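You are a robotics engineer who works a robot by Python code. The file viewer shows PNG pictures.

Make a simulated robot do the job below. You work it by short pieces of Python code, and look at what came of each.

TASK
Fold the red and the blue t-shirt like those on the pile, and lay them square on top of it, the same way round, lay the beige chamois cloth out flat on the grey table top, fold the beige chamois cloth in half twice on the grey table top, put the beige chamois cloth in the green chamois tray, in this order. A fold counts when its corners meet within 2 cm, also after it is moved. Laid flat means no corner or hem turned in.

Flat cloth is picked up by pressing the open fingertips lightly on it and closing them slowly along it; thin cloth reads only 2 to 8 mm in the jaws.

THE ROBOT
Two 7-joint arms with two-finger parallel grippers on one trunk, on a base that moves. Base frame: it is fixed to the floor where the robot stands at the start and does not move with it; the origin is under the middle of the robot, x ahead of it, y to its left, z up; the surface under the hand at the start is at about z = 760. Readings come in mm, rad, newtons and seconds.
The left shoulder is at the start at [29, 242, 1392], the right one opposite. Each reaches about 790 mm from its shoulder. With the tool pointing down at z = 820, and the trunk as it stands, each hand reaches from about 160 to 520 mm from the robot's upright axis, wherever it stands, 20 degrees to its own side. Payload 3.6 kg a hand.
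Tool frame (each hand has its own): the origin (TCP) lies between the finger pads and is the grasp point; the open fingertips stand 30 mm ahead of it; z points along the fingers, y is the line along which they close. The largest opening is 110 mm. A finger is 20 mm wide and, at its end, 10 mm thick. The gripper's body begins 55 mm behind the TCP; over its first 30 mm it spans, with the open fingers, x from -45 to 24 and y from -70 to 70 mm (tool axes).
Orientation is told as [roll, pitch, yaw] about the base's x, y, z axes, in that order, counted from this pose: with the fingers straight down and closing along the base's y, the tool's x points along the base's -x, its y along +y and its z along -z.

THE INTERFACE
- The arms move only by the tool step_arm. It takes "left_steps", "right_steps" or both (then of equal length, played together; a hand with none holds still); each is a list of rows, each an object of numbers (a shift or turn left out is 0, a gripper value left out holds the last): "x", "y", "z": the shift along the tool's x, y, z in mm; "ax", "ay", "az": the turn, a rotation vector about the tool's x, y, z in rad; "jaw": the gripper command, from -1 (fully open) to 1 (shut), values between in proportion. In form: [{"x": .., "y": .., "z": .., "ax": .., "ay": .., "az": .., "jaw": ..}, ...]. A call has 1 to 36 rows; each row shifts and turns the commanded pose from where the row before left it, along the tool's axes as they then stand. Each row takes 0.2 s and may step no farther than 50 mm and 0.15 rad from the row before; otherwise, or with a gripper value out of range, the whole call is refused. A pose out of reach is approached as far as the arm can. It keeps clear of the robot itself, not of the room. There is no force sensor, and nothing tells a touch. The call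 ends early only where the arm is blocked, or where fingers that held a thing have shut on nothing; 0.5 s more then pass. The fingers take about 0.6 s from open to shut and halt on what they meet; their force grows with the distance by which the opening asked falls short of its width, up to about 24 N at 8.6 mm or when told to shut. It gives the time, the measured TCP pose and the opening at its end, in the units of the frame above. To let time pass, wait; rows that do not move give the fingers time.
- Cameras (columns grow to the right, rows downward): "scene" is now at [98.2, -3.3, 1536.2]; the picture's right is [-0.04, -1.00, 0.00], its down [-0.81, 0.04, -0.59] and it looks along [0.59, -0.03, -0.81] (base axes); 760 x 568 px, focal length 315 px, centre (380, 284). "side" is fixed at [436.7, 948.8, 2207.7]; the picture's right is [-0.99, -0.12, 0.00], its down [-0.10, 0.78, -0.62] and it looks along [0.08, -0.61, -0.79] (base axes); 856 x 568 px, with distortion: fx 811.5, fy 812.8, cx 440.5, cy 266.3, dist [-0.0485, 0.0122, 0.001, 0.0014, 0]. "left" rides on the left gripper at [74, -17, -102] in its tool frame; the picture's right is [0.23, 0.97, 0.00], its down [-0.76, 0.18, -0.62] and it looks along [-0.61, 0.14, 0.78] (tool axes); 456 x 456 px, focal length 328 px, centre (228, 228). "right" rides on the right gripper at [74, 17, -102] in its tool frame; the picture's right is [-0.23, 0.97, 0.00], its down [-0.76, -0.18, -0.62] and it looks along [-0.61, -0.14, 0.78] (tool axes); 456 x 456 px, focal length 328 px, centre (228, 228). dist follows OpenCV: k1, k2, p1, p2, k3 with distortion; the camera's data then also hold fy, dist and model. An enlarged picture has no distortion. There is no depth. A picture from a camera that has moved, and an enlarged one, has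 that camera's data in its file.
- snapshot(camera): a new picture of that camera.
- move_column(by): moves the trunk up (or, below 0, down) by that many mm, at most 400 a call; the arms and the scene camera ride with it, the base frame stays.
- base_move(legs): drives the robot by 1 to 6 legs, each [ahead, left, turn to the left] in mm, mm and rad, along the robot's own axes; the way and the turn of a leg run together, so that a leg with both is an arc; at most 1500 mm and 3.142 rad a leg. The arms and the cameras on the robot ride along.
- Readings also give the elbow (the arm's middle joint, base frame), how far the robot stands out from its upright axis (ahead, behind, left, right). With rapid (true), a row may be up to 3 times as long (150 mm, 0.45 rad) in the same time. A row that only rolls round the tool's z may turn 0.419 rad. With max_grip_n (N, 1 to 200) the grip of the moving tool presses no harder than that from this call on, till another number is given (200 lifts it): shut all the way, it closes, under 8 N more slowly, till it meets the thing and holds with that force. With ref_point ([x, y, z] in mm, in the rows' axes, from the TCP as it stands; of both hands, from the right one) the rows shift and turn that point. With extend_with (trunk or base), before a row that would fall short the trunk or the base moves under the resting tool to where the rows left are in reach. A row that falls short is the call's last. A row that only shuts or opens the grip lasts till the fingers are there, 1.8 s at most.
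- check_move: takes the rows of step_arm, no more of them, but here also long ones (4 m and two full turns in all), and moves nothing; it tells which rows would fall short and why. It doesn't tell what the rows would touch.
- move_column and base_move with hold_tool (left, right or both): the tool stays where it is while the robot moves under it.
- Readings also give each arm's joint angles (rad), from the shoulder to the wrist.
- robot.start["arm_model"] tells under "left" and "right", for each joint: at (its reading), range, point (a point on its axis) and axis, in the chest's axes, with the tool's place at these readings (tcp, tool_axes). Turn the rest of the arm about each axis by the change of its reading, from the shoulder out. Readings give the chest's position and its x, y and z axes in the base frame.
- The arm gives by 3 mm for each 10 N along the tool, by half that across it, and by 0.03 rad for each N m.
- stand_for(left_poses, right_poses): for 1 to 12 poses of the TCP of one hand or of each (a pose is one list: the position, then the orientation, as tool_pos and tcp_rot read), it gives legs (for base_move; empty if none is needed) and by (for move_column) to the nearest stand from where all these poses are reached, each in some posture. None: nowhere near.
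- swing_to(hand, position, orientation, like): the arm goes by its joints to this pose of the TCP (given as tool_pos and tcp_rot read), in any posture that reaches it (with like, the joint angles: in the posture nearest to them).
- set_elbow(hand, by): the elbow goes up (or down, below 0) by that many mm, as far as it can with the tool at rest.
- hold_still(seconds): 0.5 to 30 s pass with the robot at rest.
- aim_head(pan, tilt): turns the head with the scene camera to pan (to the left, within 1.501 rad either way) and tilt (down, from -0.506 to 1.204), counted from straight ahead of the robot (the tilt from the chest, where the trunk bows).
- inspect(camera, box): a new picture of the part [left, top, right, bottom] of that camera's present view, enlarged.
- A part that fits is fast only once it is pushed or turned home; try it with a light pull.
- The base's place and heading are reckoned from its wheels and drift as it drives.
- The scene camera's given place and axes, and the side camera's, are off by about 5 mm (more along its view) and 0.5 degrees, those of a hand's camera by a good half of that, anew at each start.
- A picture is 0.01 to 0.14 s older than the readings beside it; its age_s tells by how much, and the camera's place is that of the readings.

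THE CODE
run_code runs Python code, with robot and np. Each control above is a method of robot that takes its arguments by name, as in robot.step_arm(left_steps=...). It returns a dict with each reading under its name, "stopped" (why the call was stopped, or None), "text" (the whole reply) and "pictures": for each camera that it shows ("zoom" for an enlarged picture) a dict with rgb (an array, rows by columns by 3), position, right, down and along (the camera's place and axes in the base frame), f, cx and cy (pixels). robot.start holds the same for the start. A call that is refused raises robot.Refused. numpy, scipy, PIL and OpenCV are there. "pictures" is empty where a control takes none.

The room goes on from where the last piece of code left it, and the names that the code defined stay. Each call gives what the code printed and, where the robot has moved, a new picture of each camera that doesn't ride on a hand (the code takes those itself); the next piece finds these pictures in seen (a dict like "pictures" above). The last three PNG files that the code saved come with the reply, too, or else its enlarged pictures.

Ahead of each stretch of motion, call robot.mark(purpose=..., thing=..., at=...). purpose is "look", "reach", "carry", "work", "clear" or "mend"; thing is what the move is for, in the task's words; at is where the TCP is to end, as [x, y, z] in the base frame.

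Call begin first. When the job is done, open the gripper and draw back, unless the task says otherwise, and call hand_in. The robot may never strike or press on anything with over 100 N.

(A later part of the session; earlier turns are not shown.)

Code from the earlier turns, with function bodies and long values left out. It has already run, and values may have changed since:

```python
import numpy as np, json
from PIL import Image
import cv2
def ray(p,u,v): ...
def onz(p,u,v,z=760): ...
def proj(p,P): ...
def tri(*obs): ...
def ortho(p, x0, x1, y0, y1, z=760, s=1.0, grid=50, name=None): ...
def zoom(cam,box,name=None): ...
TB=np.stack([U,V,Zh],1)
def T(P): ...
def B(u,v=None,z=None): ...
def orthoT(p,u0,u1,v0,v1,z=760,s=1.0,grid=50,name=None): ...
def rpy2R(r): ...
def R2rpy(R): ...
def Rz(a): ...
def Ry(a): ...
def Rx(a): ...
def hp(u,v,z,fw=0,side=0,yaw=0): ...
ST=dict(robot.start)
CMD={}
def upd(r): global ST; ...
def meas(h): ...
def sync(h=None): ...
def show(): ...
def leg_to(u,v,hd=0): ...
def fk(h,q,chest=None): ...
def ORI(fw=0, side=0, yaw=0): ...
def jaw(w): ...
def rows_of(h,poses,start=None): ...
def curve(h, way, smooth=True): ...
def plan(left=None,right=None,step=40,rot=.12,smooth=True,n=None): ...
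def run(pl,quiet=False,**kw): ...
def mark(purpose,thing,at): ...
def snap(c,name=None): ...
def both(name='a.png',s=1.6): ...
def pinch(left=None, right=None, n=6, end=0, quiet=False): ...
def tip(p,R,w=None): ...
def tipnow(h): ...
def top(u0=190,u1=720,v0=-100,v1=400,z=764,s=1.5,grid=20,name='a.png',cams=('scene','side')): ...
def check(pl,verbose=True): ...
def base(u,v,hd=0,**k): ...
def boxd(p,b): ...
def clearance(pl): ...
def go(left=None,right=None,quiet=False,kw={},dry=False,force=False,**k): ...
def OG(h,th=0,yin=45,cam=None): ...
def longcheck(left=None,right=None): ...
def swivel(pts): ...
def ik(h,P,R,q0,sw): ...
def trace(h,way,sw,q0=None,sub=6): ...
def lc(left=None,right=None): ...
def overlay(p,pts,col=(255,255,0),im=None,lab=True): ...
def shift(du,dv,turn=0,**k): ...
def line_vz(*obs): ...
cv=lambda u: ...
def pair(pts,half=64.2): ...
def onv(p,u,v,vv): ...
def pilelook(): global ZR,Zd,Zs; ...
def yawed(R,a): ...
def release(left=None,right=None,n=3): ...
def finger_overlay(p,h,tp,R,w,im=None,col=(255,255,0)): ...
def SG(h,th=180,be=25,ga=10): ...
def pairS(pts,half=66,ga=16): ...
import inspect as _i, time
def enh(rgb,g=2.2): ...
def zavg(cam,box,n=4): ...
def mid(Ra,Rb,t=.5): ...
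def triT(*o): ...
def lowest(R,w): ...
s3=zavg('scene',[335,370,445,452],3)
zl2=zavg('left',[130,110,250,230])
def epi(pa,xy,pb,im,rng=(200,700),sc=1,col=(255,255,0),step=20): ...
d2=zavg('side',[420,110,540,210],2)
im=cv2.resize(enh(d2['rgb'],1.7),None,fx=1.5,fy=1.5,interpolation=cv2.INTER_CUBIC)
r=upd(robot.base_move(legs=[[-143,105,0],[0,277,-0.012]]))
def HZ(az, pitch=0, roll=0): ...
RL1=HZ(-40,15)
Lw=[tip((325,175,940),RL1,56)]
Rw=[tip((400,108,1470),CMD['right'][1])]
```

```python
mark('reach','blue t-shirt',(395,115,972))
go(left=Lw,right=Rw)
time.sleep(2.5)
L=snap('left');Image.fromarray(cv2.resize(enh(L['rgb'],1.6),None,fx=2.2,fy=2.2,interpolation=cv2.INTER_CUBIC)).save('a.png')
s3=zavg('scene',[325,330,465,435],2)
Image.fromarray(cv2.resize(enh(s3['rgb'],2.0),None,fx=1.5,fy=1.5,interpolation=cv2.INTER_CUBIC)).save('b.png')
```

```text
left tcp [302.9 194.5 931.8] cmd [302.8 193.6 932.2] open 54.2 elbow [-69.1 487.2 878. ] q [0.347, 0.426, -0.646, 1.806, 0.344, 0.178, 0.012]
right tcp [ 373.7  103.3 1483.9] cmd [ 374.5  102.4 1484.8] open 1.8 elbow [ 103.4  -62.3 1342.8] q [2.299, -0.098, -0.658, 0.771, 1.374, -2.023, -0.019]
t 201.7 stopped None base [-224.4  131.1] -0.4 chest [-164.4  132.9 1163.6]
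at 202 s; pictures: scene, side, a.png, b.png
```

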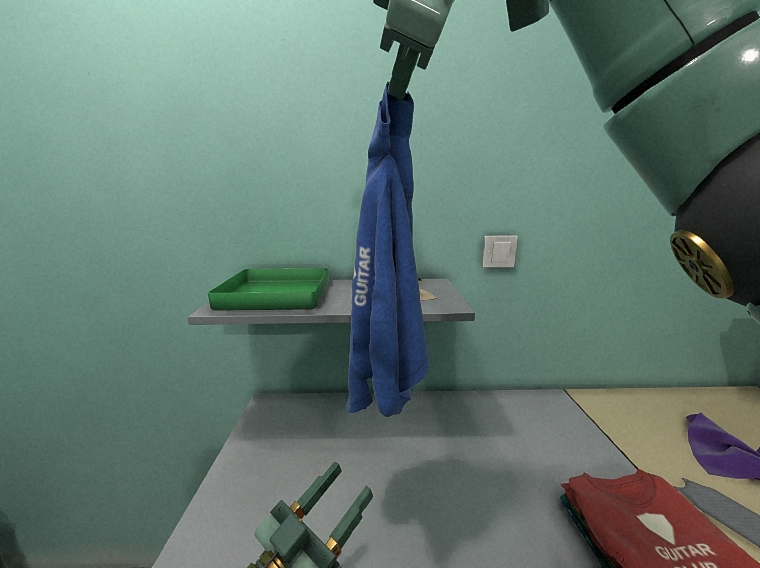

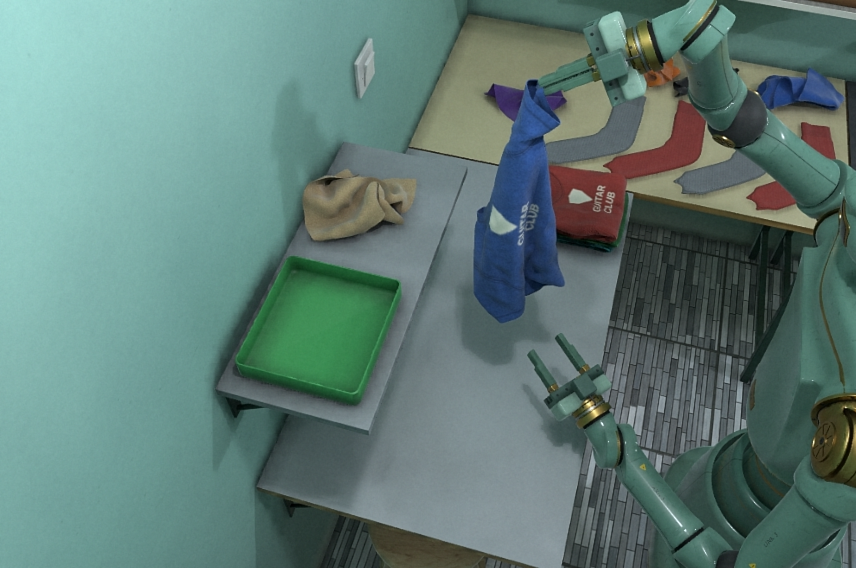

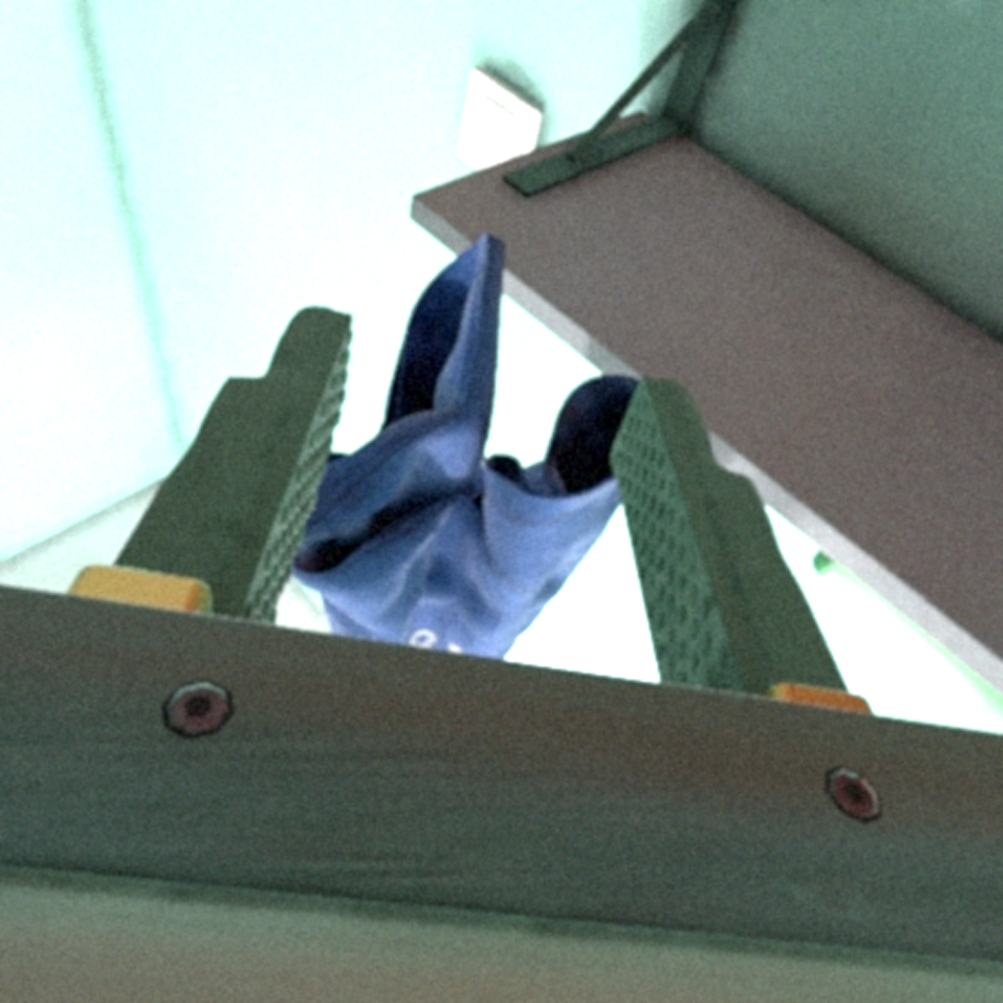

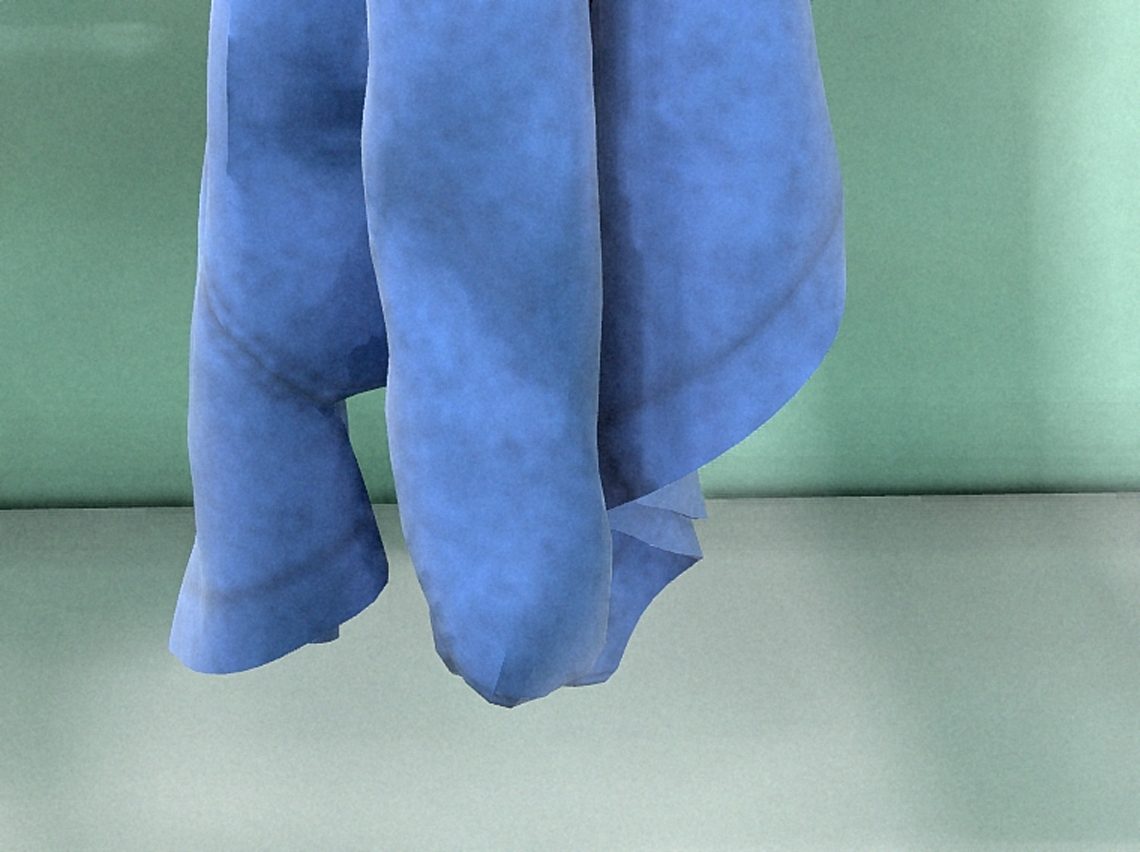

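```python
time.sleep(2)
zl=zavg('left',[130,90,300,270],4)
Image.fromarray(cv2.resize(enh(zl['rgb'],2.6),None,fx=2.3,fy=2.3,interpolation=cv2.INTER_CUBIC)).save('a.png')
s3=zavg('scene',[365,375,435,427],2)
Image.fromarray(cv2.resize(enh(s3['rgb'],2.2),None,fx=1.3,fy=1.3,interpolation=cv2.INTER_CUBIC)).save('b.png')
d2=zavg('side',[460,240,595,330],2)
Image.fromarray(cv2.resize(enh(d2['rgb'],1.7),None,fx=1.3,fy=1.3,interpolation=cv2.INTER_CUBIC)).save('c.png')
```

```text
at 202 s; pictures: a.png, b.png, c.png
```

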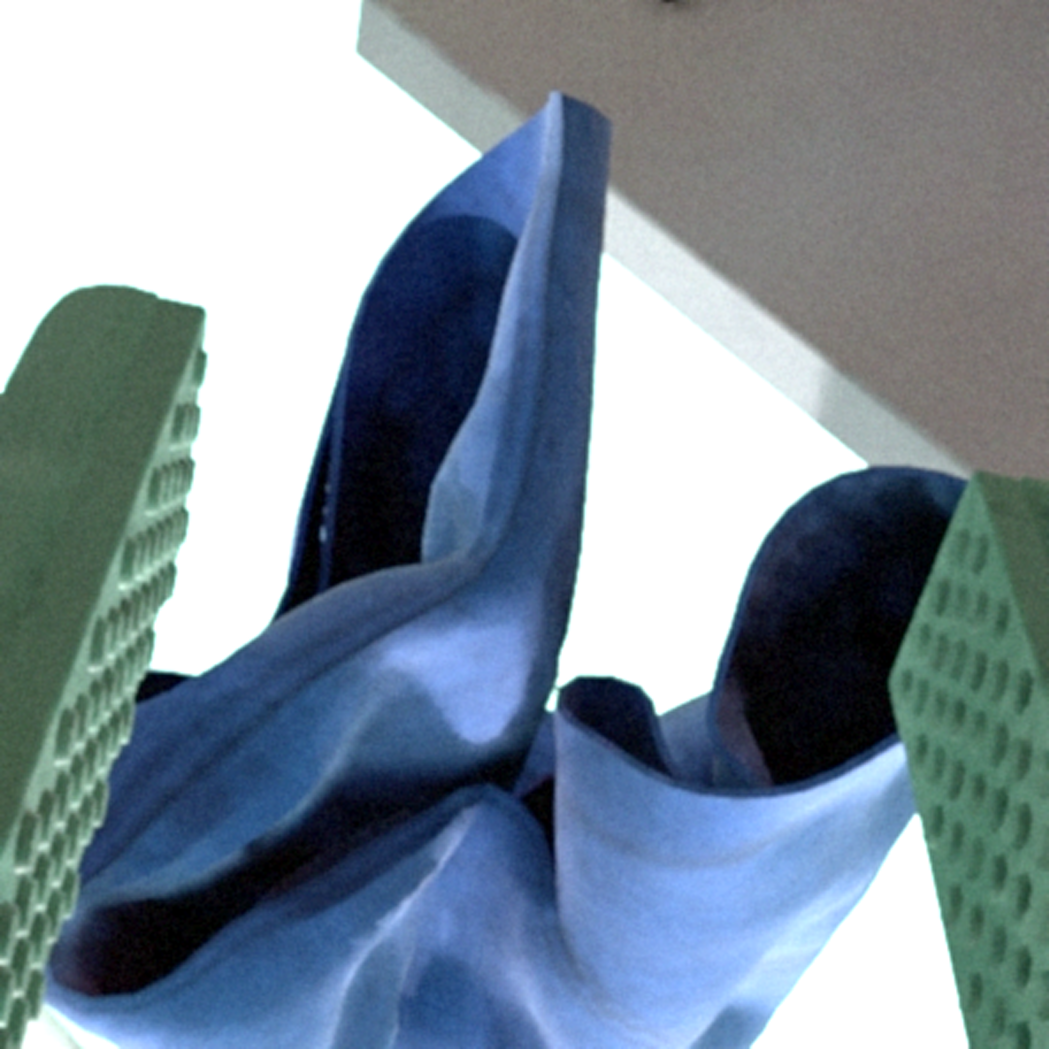

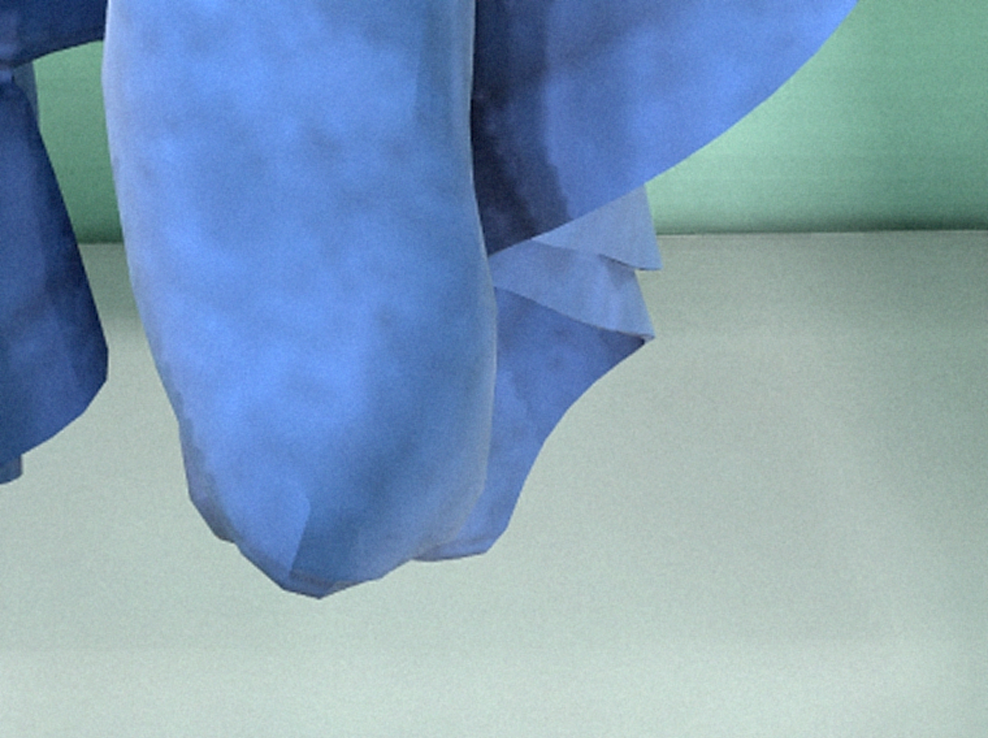

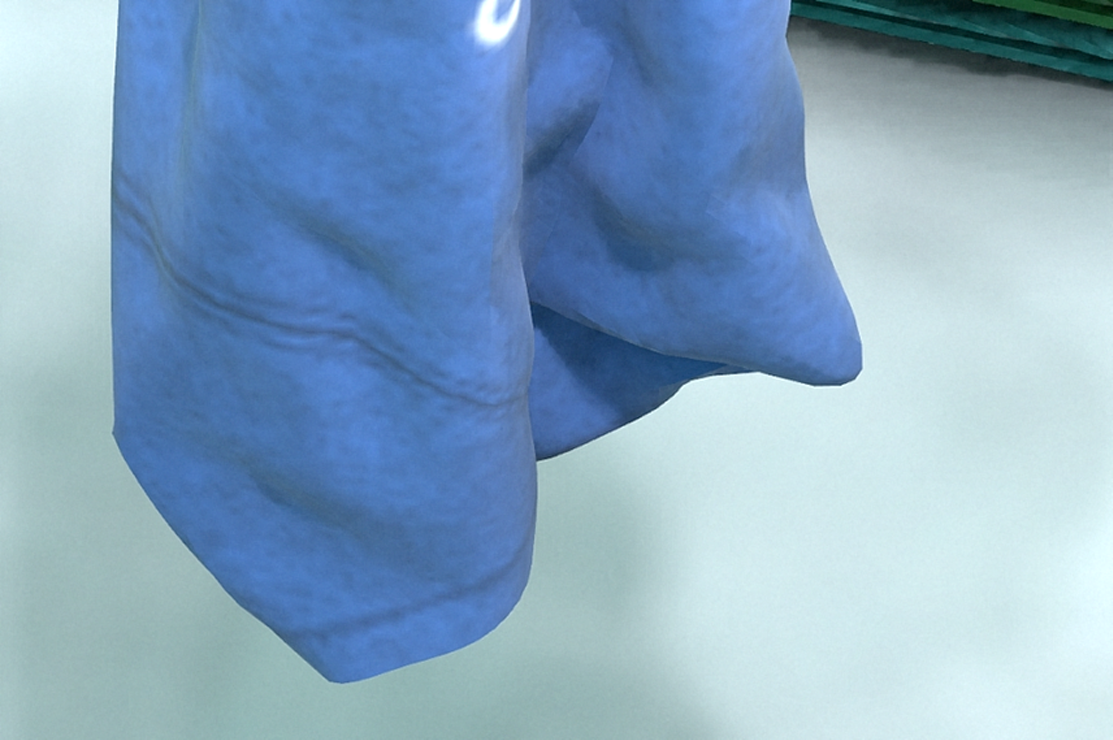

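```python
print('corner',triT((zl,555/2.3,92/2.3),(s3,487/1.3,552/1.3)))
print('corner b',triT((zl,610/2.3,120/2.3),(s3,415/1.3,560/1.3)))
print('hem r',triT((zl,400/2.3,235/2.3),(s3,650/1.3,340/1.3)))
print('fold tip',triT((zl,55/2.3,975/2.3),(s3,320/1.3,597/1.3),(d2,850/1.3,380/1.3)))
print('seam bend',triT((zl,480/2.3,565/2.3),(d2,680/1.3,385/1.3)))
print('sleeve low',triT((zl,560/2.3,705/2.3),(s3,107/1.3,375/1.3)))
im=cv2.resize(enh(d2['rgb'],1.7),None,fx=1.3,fy=1.3,interpolation=cv2.INTER_CUBIC)
for xy,c in(((555,92),(255,0,0)),((545,330),(255,255,0)),((480,565),(0,255,0))): epi(zl,(xy[0]/2.3,xy[1]/2.3),d2,im,(180,330),1.3,c,15)
Image.fromarray(im).save('c.png')
```

```text
corner (array([414.6,  94.5, 983. ]), [0.2, 0.2])
corner b (array([415.2, 103.6, 981.6]), [0.1, 0.1])
hem r (array([ 409.6,   76.1, 1017.6]), [0.2, 0.2])
fold tip (array([ 311.4,  121.1, 1066. ]), [2.4, 2.6, 1.7])
seam bend (array([ 363.5,  118.4, 1029.9]), [17.8, 17.8])
sleeve low (array([ 379.4,  142.7, 1037.5]), [2.3, 2.3])
at 202 s; pictures: c.png
```

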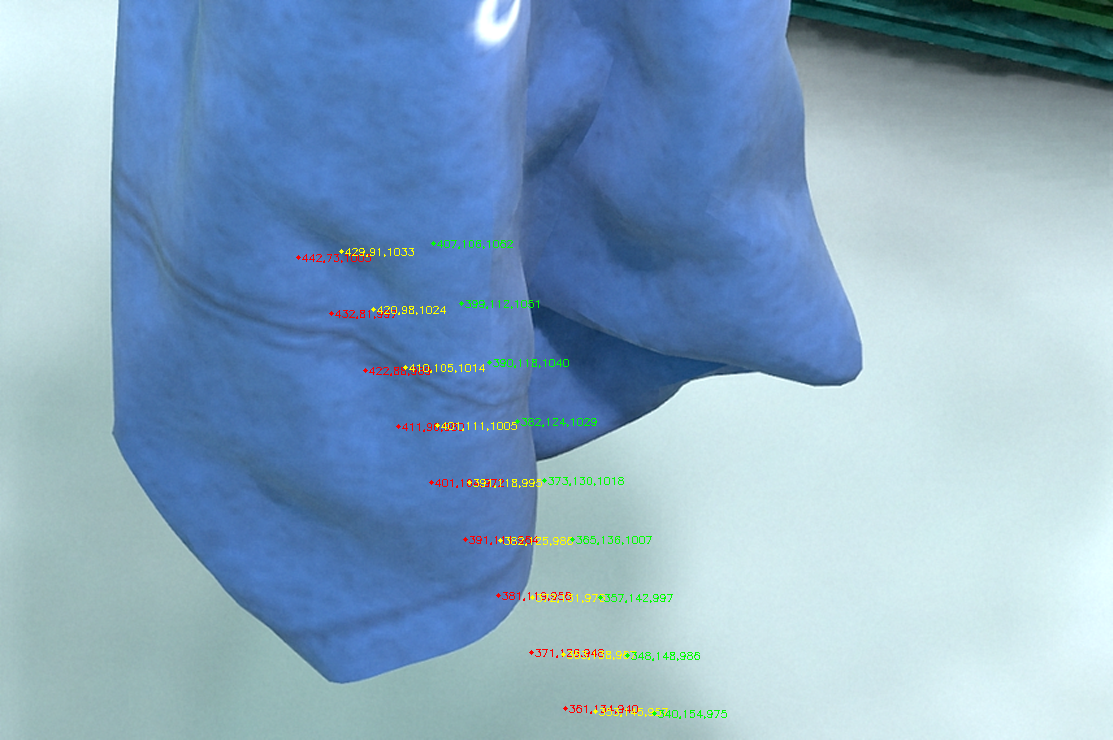

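```python
RL2=HZ(-52,24);zt=RL2[:,2]@TB;tg=np.array([419,89,1002.])
go(left=[tip(tg-75*zt-[0,0,12],mid(RL1,RL2,.8),48),tip(tg-35*zt-[0,0,3],RL2,44),tip(tg,RL2,44)],step=[35,25,18])
L=snap('left');im=finger_overlay(L,'left',tipnow('left'),RL2,44,im=enh(L['rgb'],1.8),col=(255,0,0))
Image.fromarray(cv2.resize(im,None,fx=2.2,fy=2.2,interpolation=cv2.INTER_CUBIC)).save('a.png')
s3=zavg('scene',[330,365,440,447],2)
Image.fromarray(cv2.resize(enh(s3['rgb'],2.0),None,fx=1.3,fy=1.3,interpolation=cv2.INTER_CUBIC)).save('b.png')
```

```text
left tcp [401.5 111.  990.3] cmd [402.1 110.6 989.8] open 43.0 elbow [ 71.2 430.7 939.8] q [0.89, 0.264, -0.969, 1.267, 0.265, 0.529, 0.211]
right tcp [ 373.8  103.5 1484. ] cmd [ 374.5  102.4 1484.8] open 1.8 elbow [ 102.6  -62.4 1344. ] q [2.3, -0.098, -0.658, 0.768, 1.374, -2.021, -0.021]
t 204.1 stopped None base [-224.4  131.1] -0.4 chest [-164.3  132.8 1163.6]
at 204 s; pictures: scene, side, a.png, b.png
```

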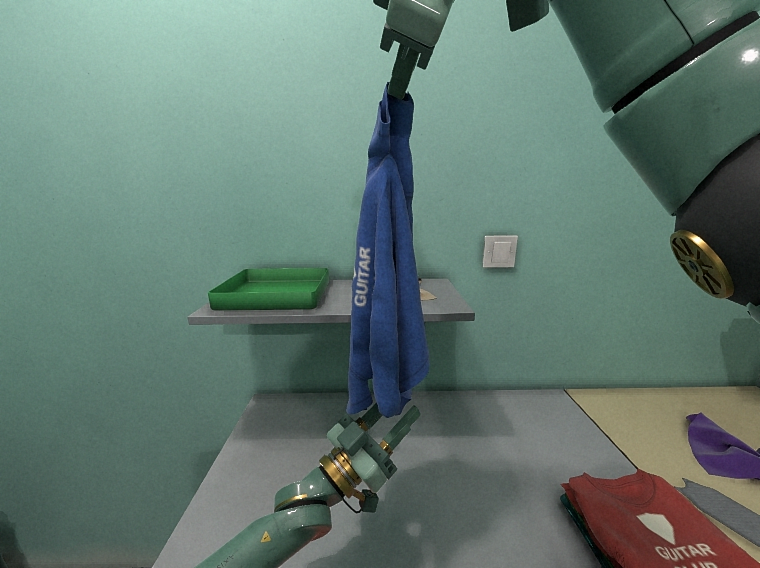

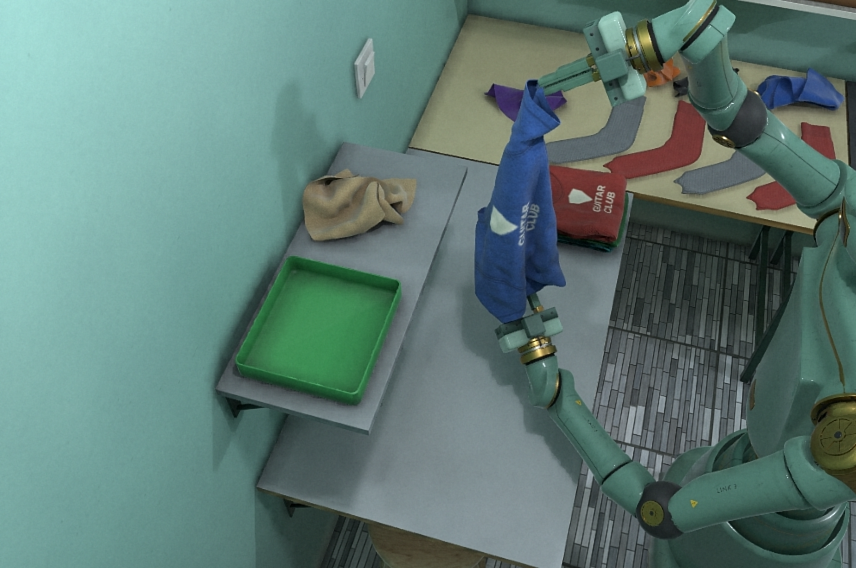

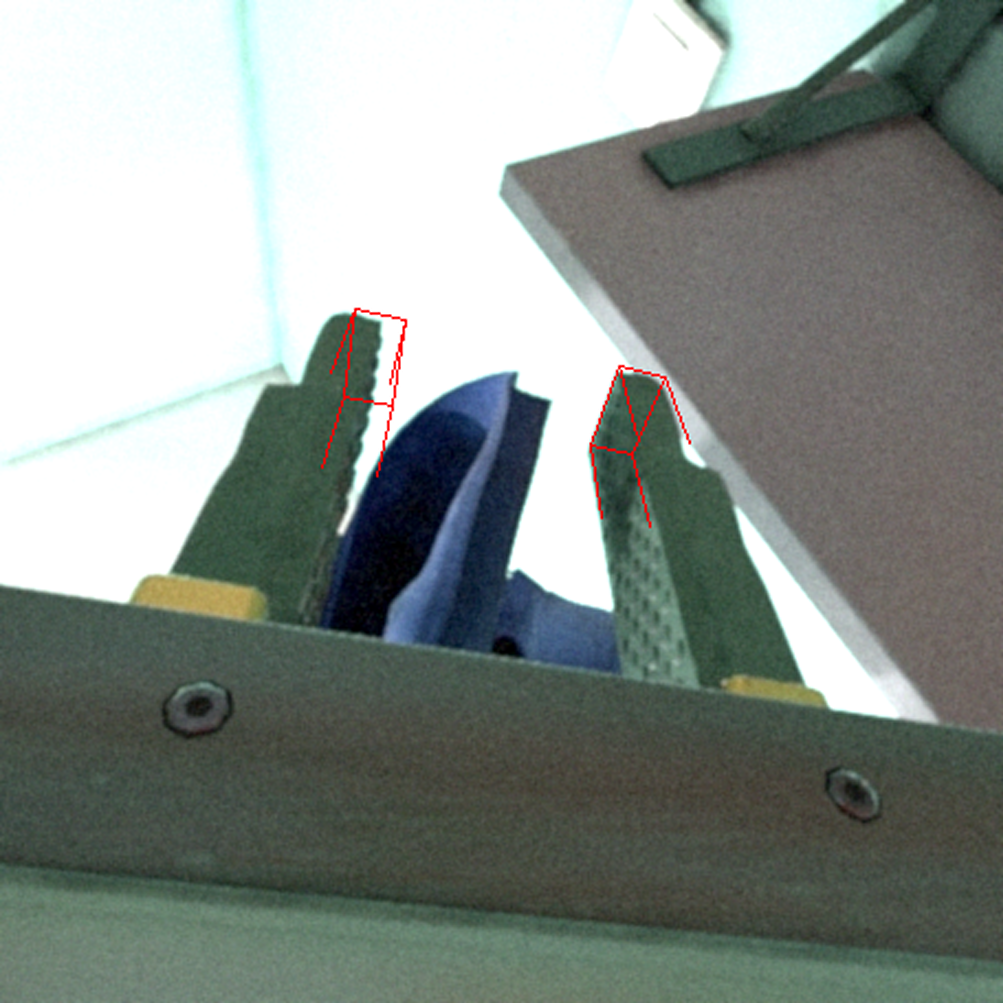

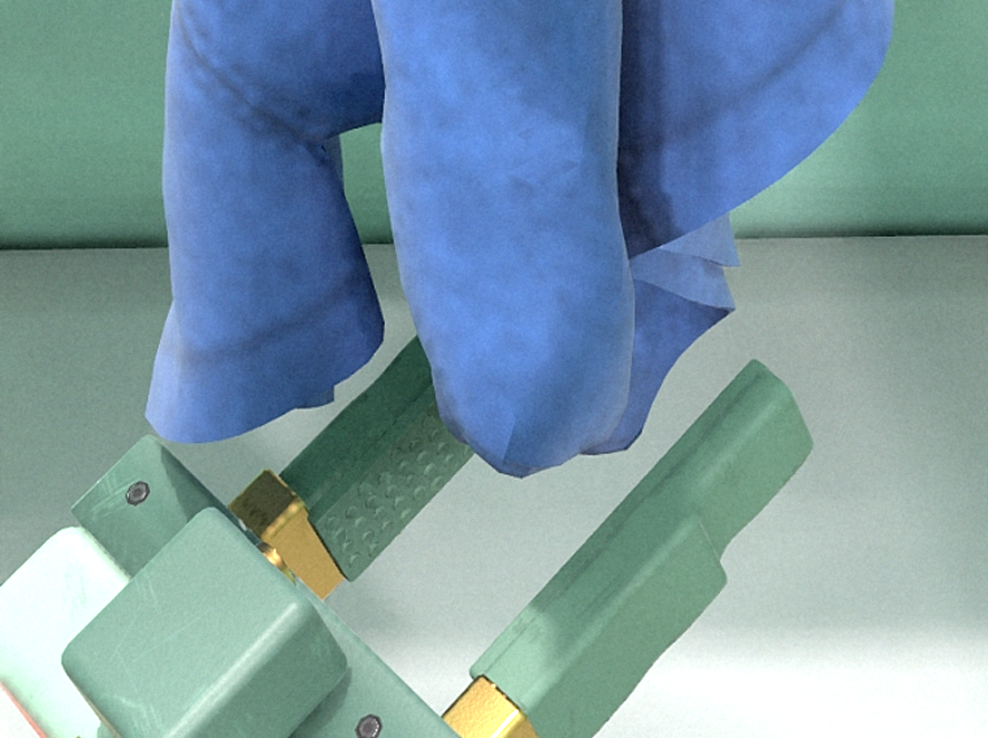

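```python
pinch(left=True,n=4,quiet=True);print(ST['left_opening'])
Rc=CMD['right'][1];Re=HZ(35,-15,-35)
Lw=[tip((410,155,1080),HZ(-50,12,45),0),tip((400,190,1215),HZ(-47,0,95),0),tip((395,175,1350),HZ(-45,-10,135),0)]
Rw=[tip((405,-20,1390),mid(Rc,Re,.3),0),tip((410,-100,1240),mid(Rc,Re,.65),0),tip((410,-40,1040),Re,0)]
go(left=Lw,right=Rw,dry=True);
```

```text
3.1
clearance {'left': {'shelf': 129, 'table': 94, 'wall': 360}, 'right': {'shelf': 153, 'table': 216, 'wall': 398}}
check(21 rows): every row is in reach
at 211 s; pictures: scene, side
```

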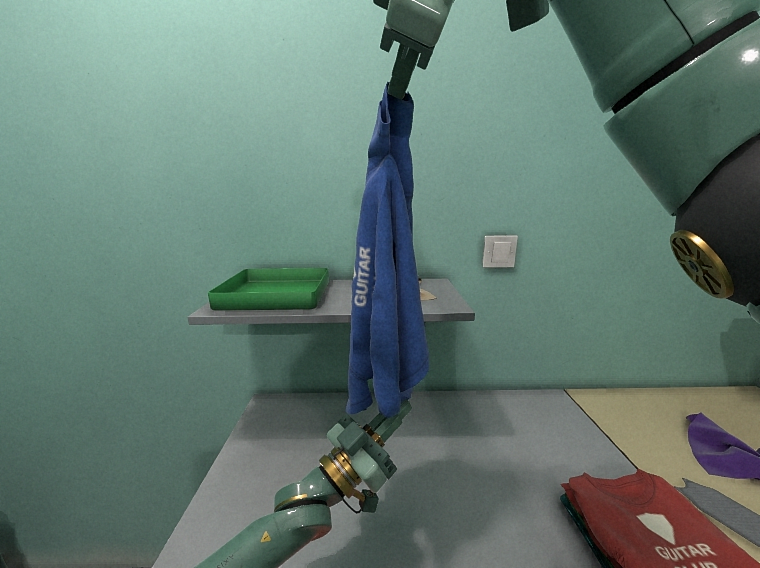

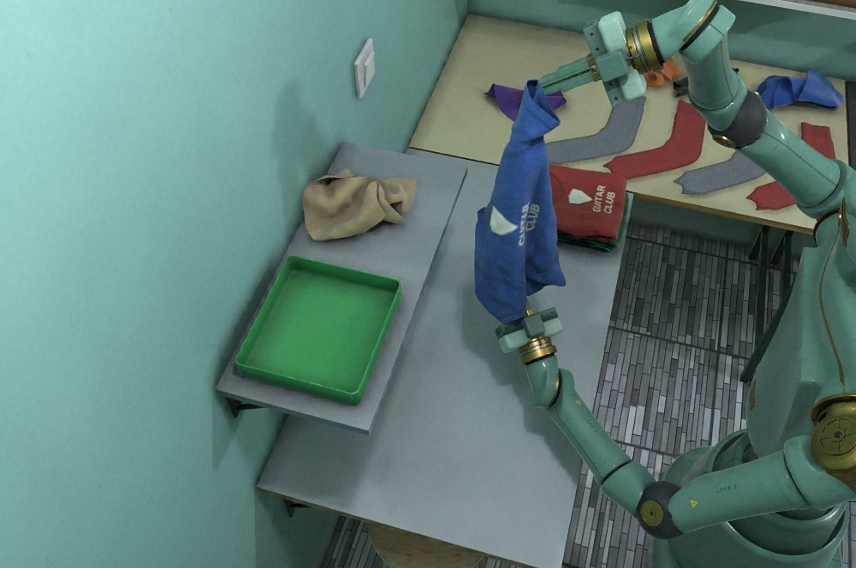

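```python
mark('work','blue t-shirt',(375,195,1355))
go(left=Lw,right=Rw)
both('a.png');
```

```text
left tcp [ 373.5  197.1 1355.9] cmd [ 374.1  195.9 1355.2] open 3.1 elbow [   7.   499.6 1404.2] q [2.836, 0.48, -2.409, 1.653, 0.436, 0.117, -0.387]
right tcp [ 385.   -55.4 1048.5] cmd [ 386.3  -56.6 1047.8] open 1.8 elbow [  18.1 -203.7  911. ] q [0.658, 0.314, -0.082, 1.937, 1.201, -1.307, -0.515]
t 215.9 stopped None base [-224.4  131. ] -0.4 chest [-164.3  132.6 1163.2]
at 216 s; pictures: scene, side, a.png
```

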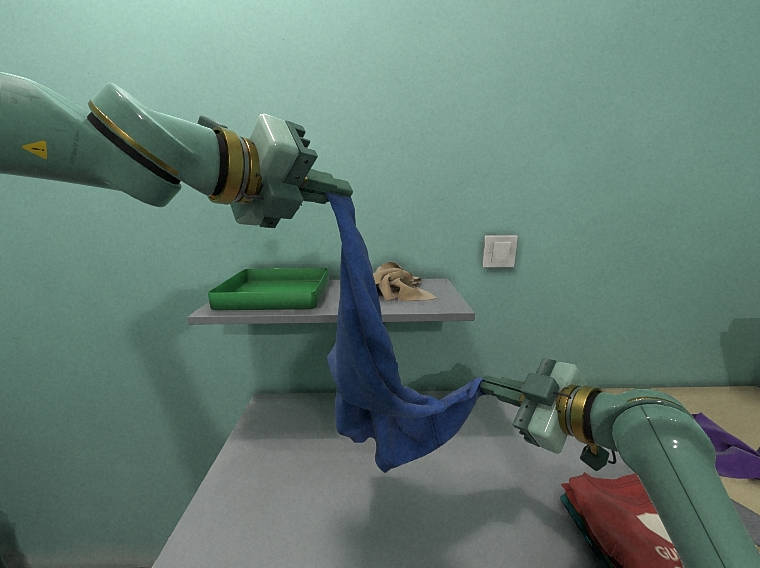

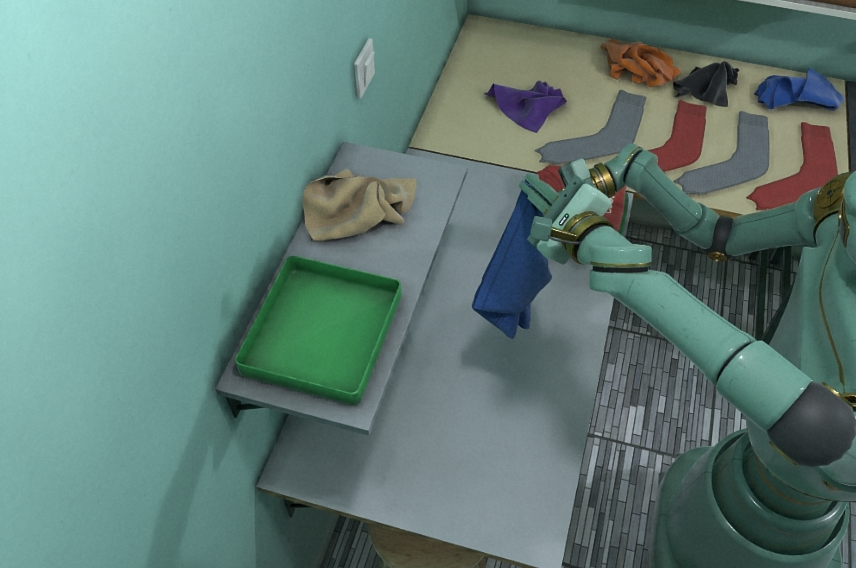

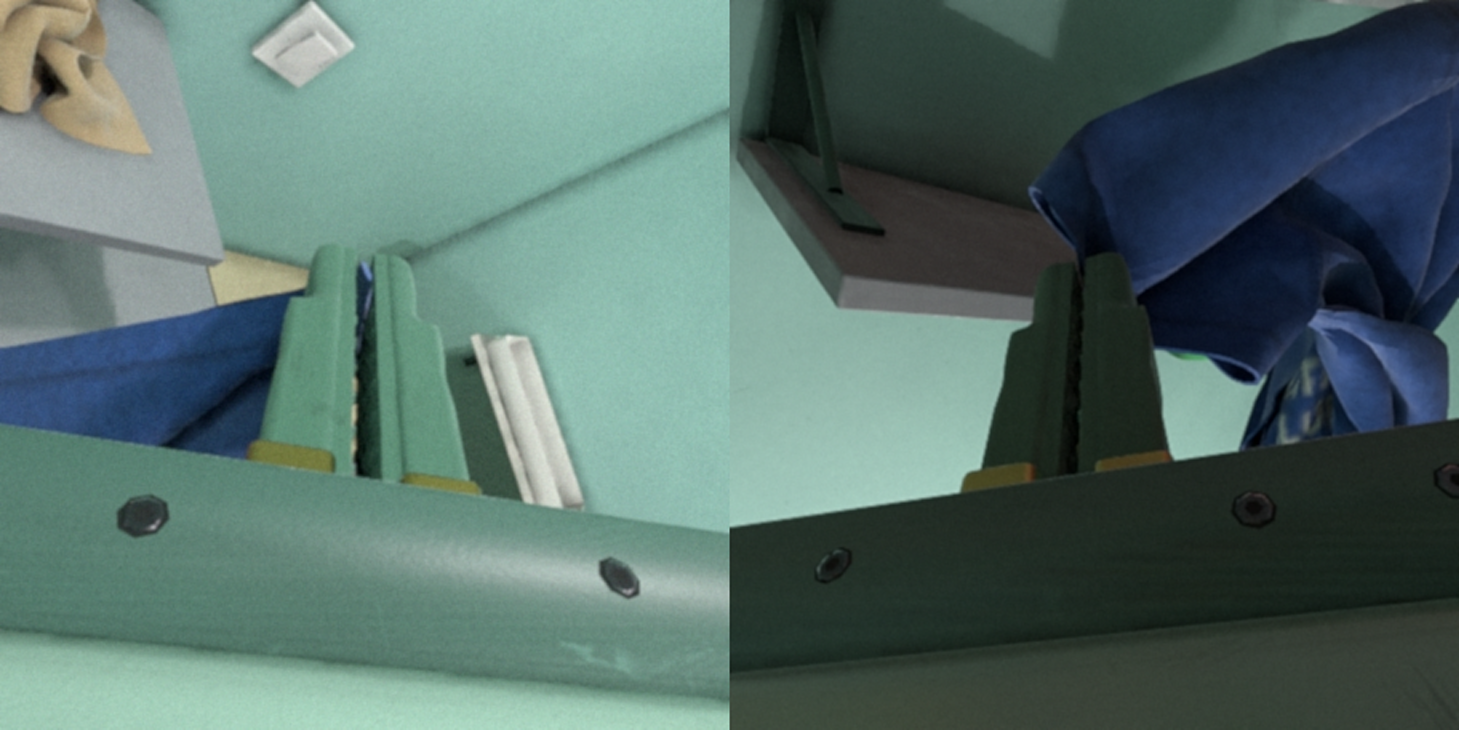

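```python
mark('clear','blue t-shirt',(385,-56,1048))
release(right=50,n=1)
upd(robot.hold_still(seconds=2))
time.sleep(2.5)
s1=zavg('scene',[250,180,450,330],2);s2=zavg('scene',[250,320,450,490],2)
Image.fromarray(np.vstack([enh(s1['rgb'],1.9),enh(s2['rgb'],1.9)])).save('a.png')
d1=zavg('side',[430,170,640,370],2)
Image.fromarray(cv2.resize(enh(d1['rgb'],1.7),None,fx=1.5,fy=1.5,interpolation=cv2.INTER_CUBIC)).save('b.png')
L,Rr=snap('left'),snap('right')
Image.fromarray(cv2.resize(np.hstack([enh(L['rgb'],1.3),enh(Rr['rgb'],2.2)]),None,fx=1.6,fy=1.6,interpolation=cv2.INTER_CUBIC)).save('c.png')
```

```text
at 219 s; pictures: scene, side, a.png, b.png, c.png
```

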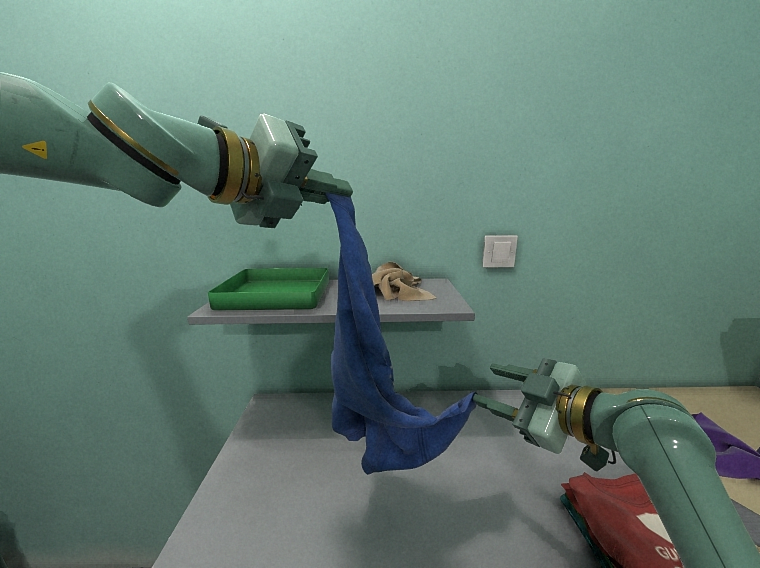

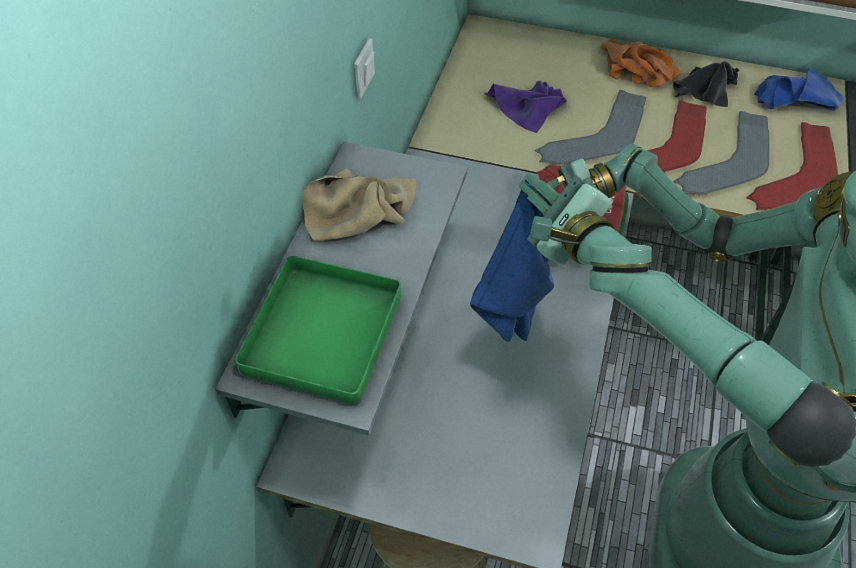

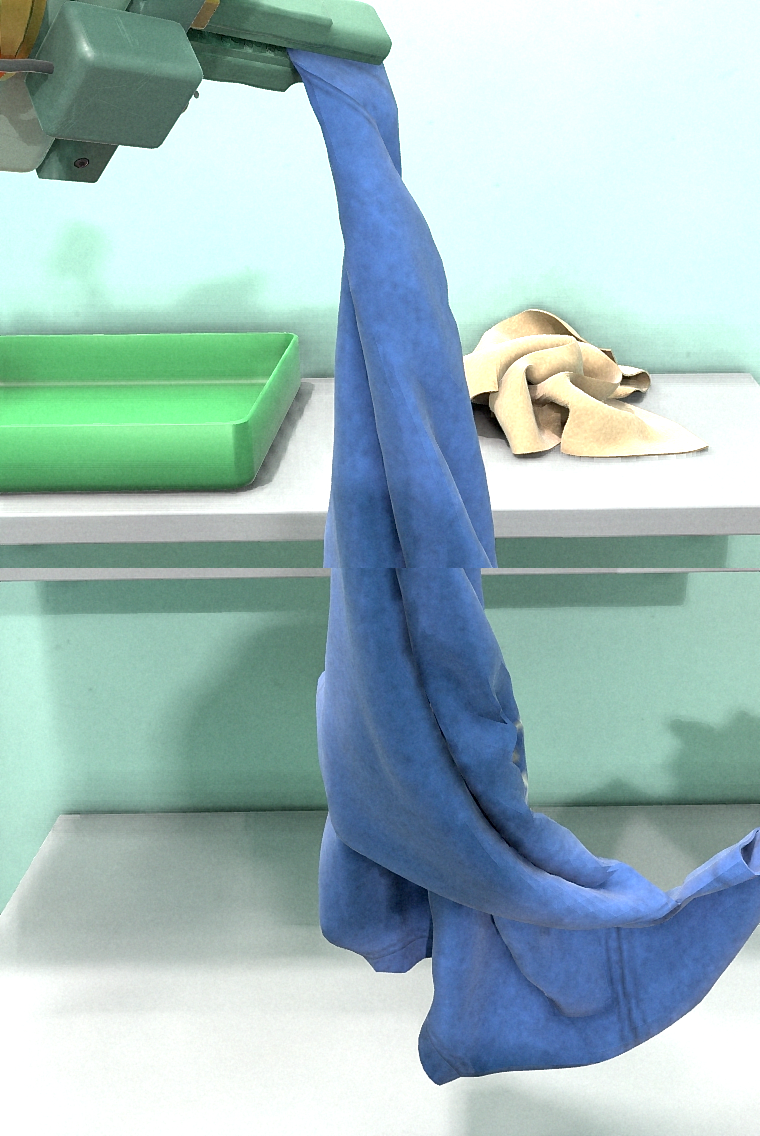

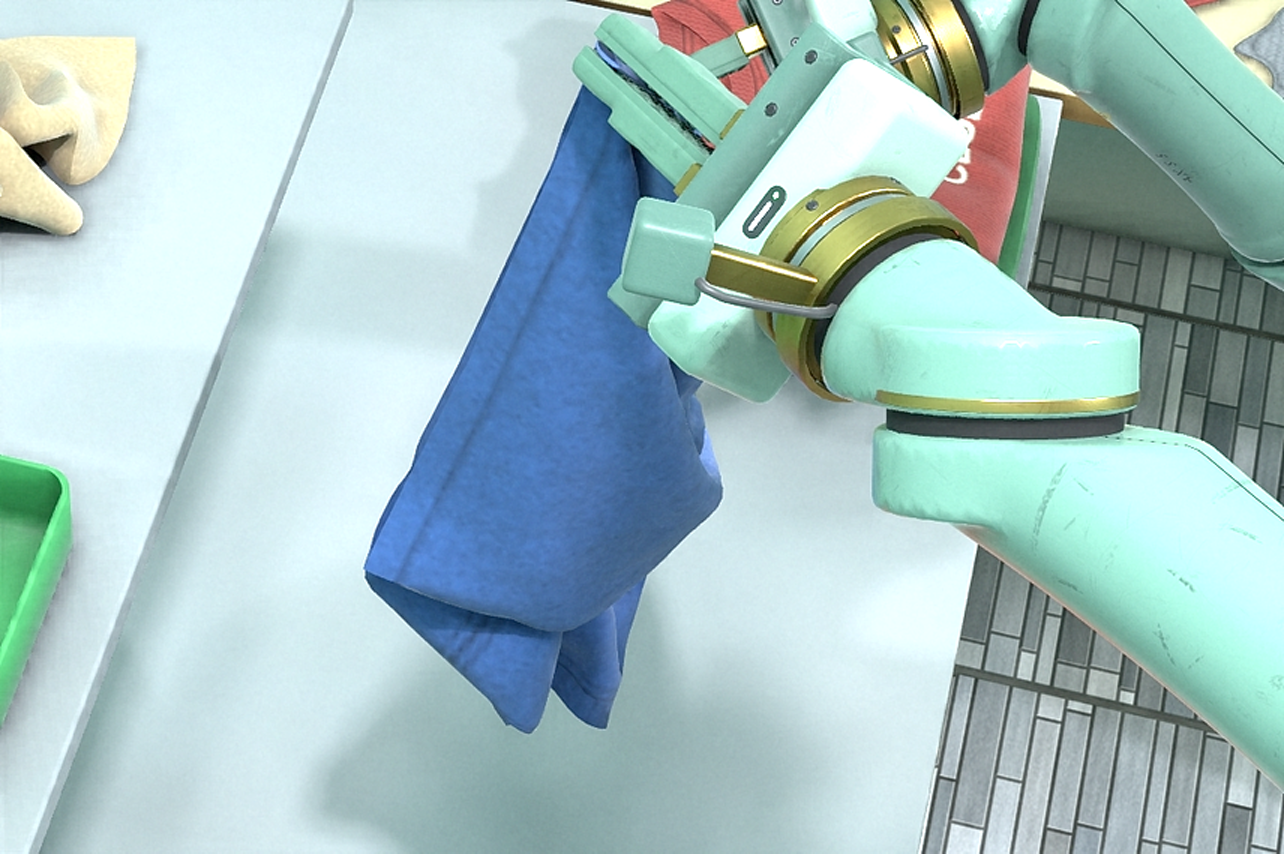

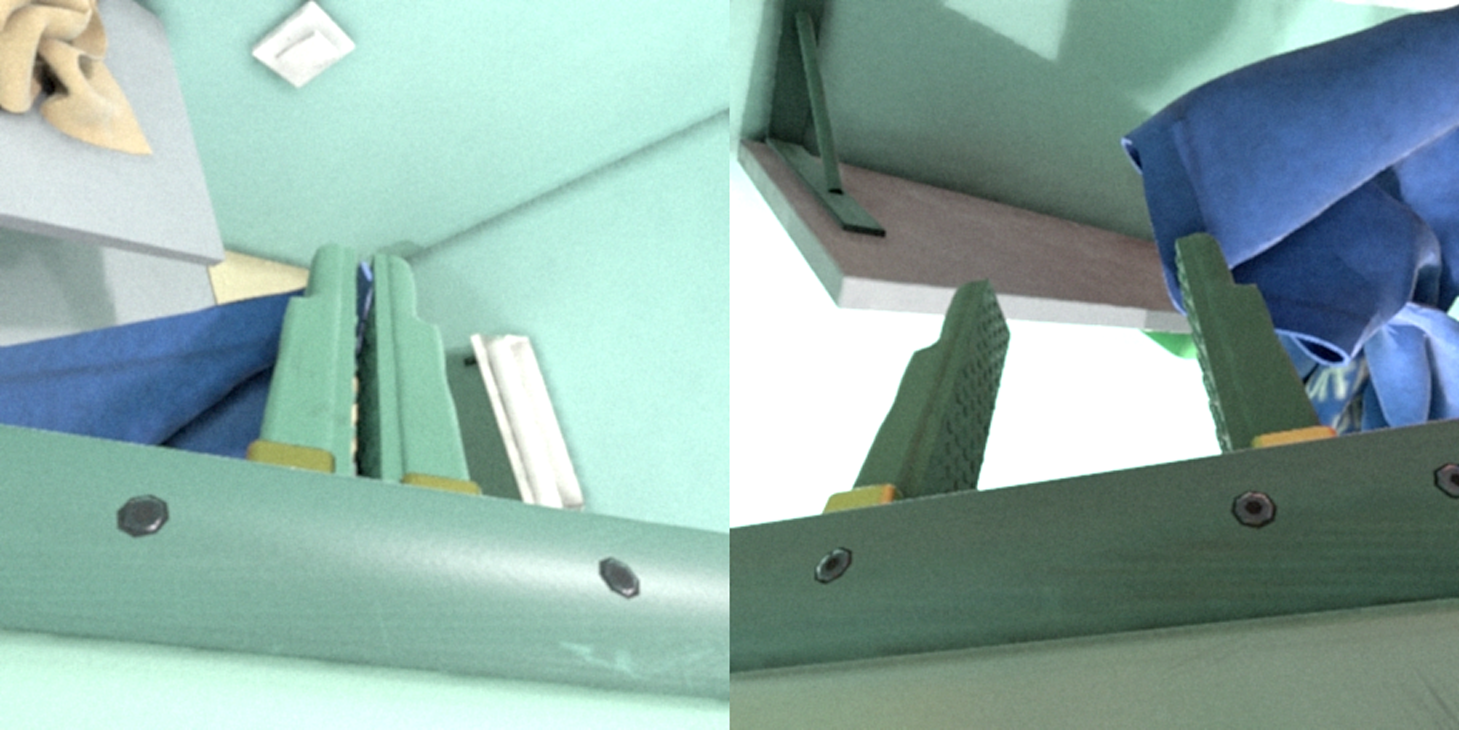

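```python
Re2=HZ(45,-35,-35)
mark('clear','blue t-shirt',(385,-85,1090))
go(right=[tip((400,-68,1072),Re2,50)],step=25,quiet=True)
upd(robot.hold_still(seconds=2))
time.sleep(2.5)
def look3(sb1=[250,180,450,330],sb2=[250,320,450,490],db=[430,170,640,370]):
    global s1,s2,d1,L,Rr
    s1=zavg('scene',sb1,2);s2=zavg('scene',sb2,2)
    Image.fromarray(np.vstack([enh(s1['rgb'],1.9),enh(s2['rgb'],1.9)])).save('a.png')
    d1=zavg('side',db,2)
    Image.fromarray(cv2.resize(enh(d1['rgb'],1.7),None,fx=1.5,fy=1.5,interpolation=cv2.INTER_CUBIC)).save('b.png')
    L,Rr=snap('left'),snap('right')
    Image.fromarray(cv2.resize(np.hstack([enh(L['rgb'],1.3),enh(Rr['rgb'],2.2)]),None,fx=1.6,fy=1.6,interpolation=cv2.INTER_CUBIC)).save('c.png')
look3()
```

```text
at 227 s; pictures: scene, side, a.png, b.png, c.png
```

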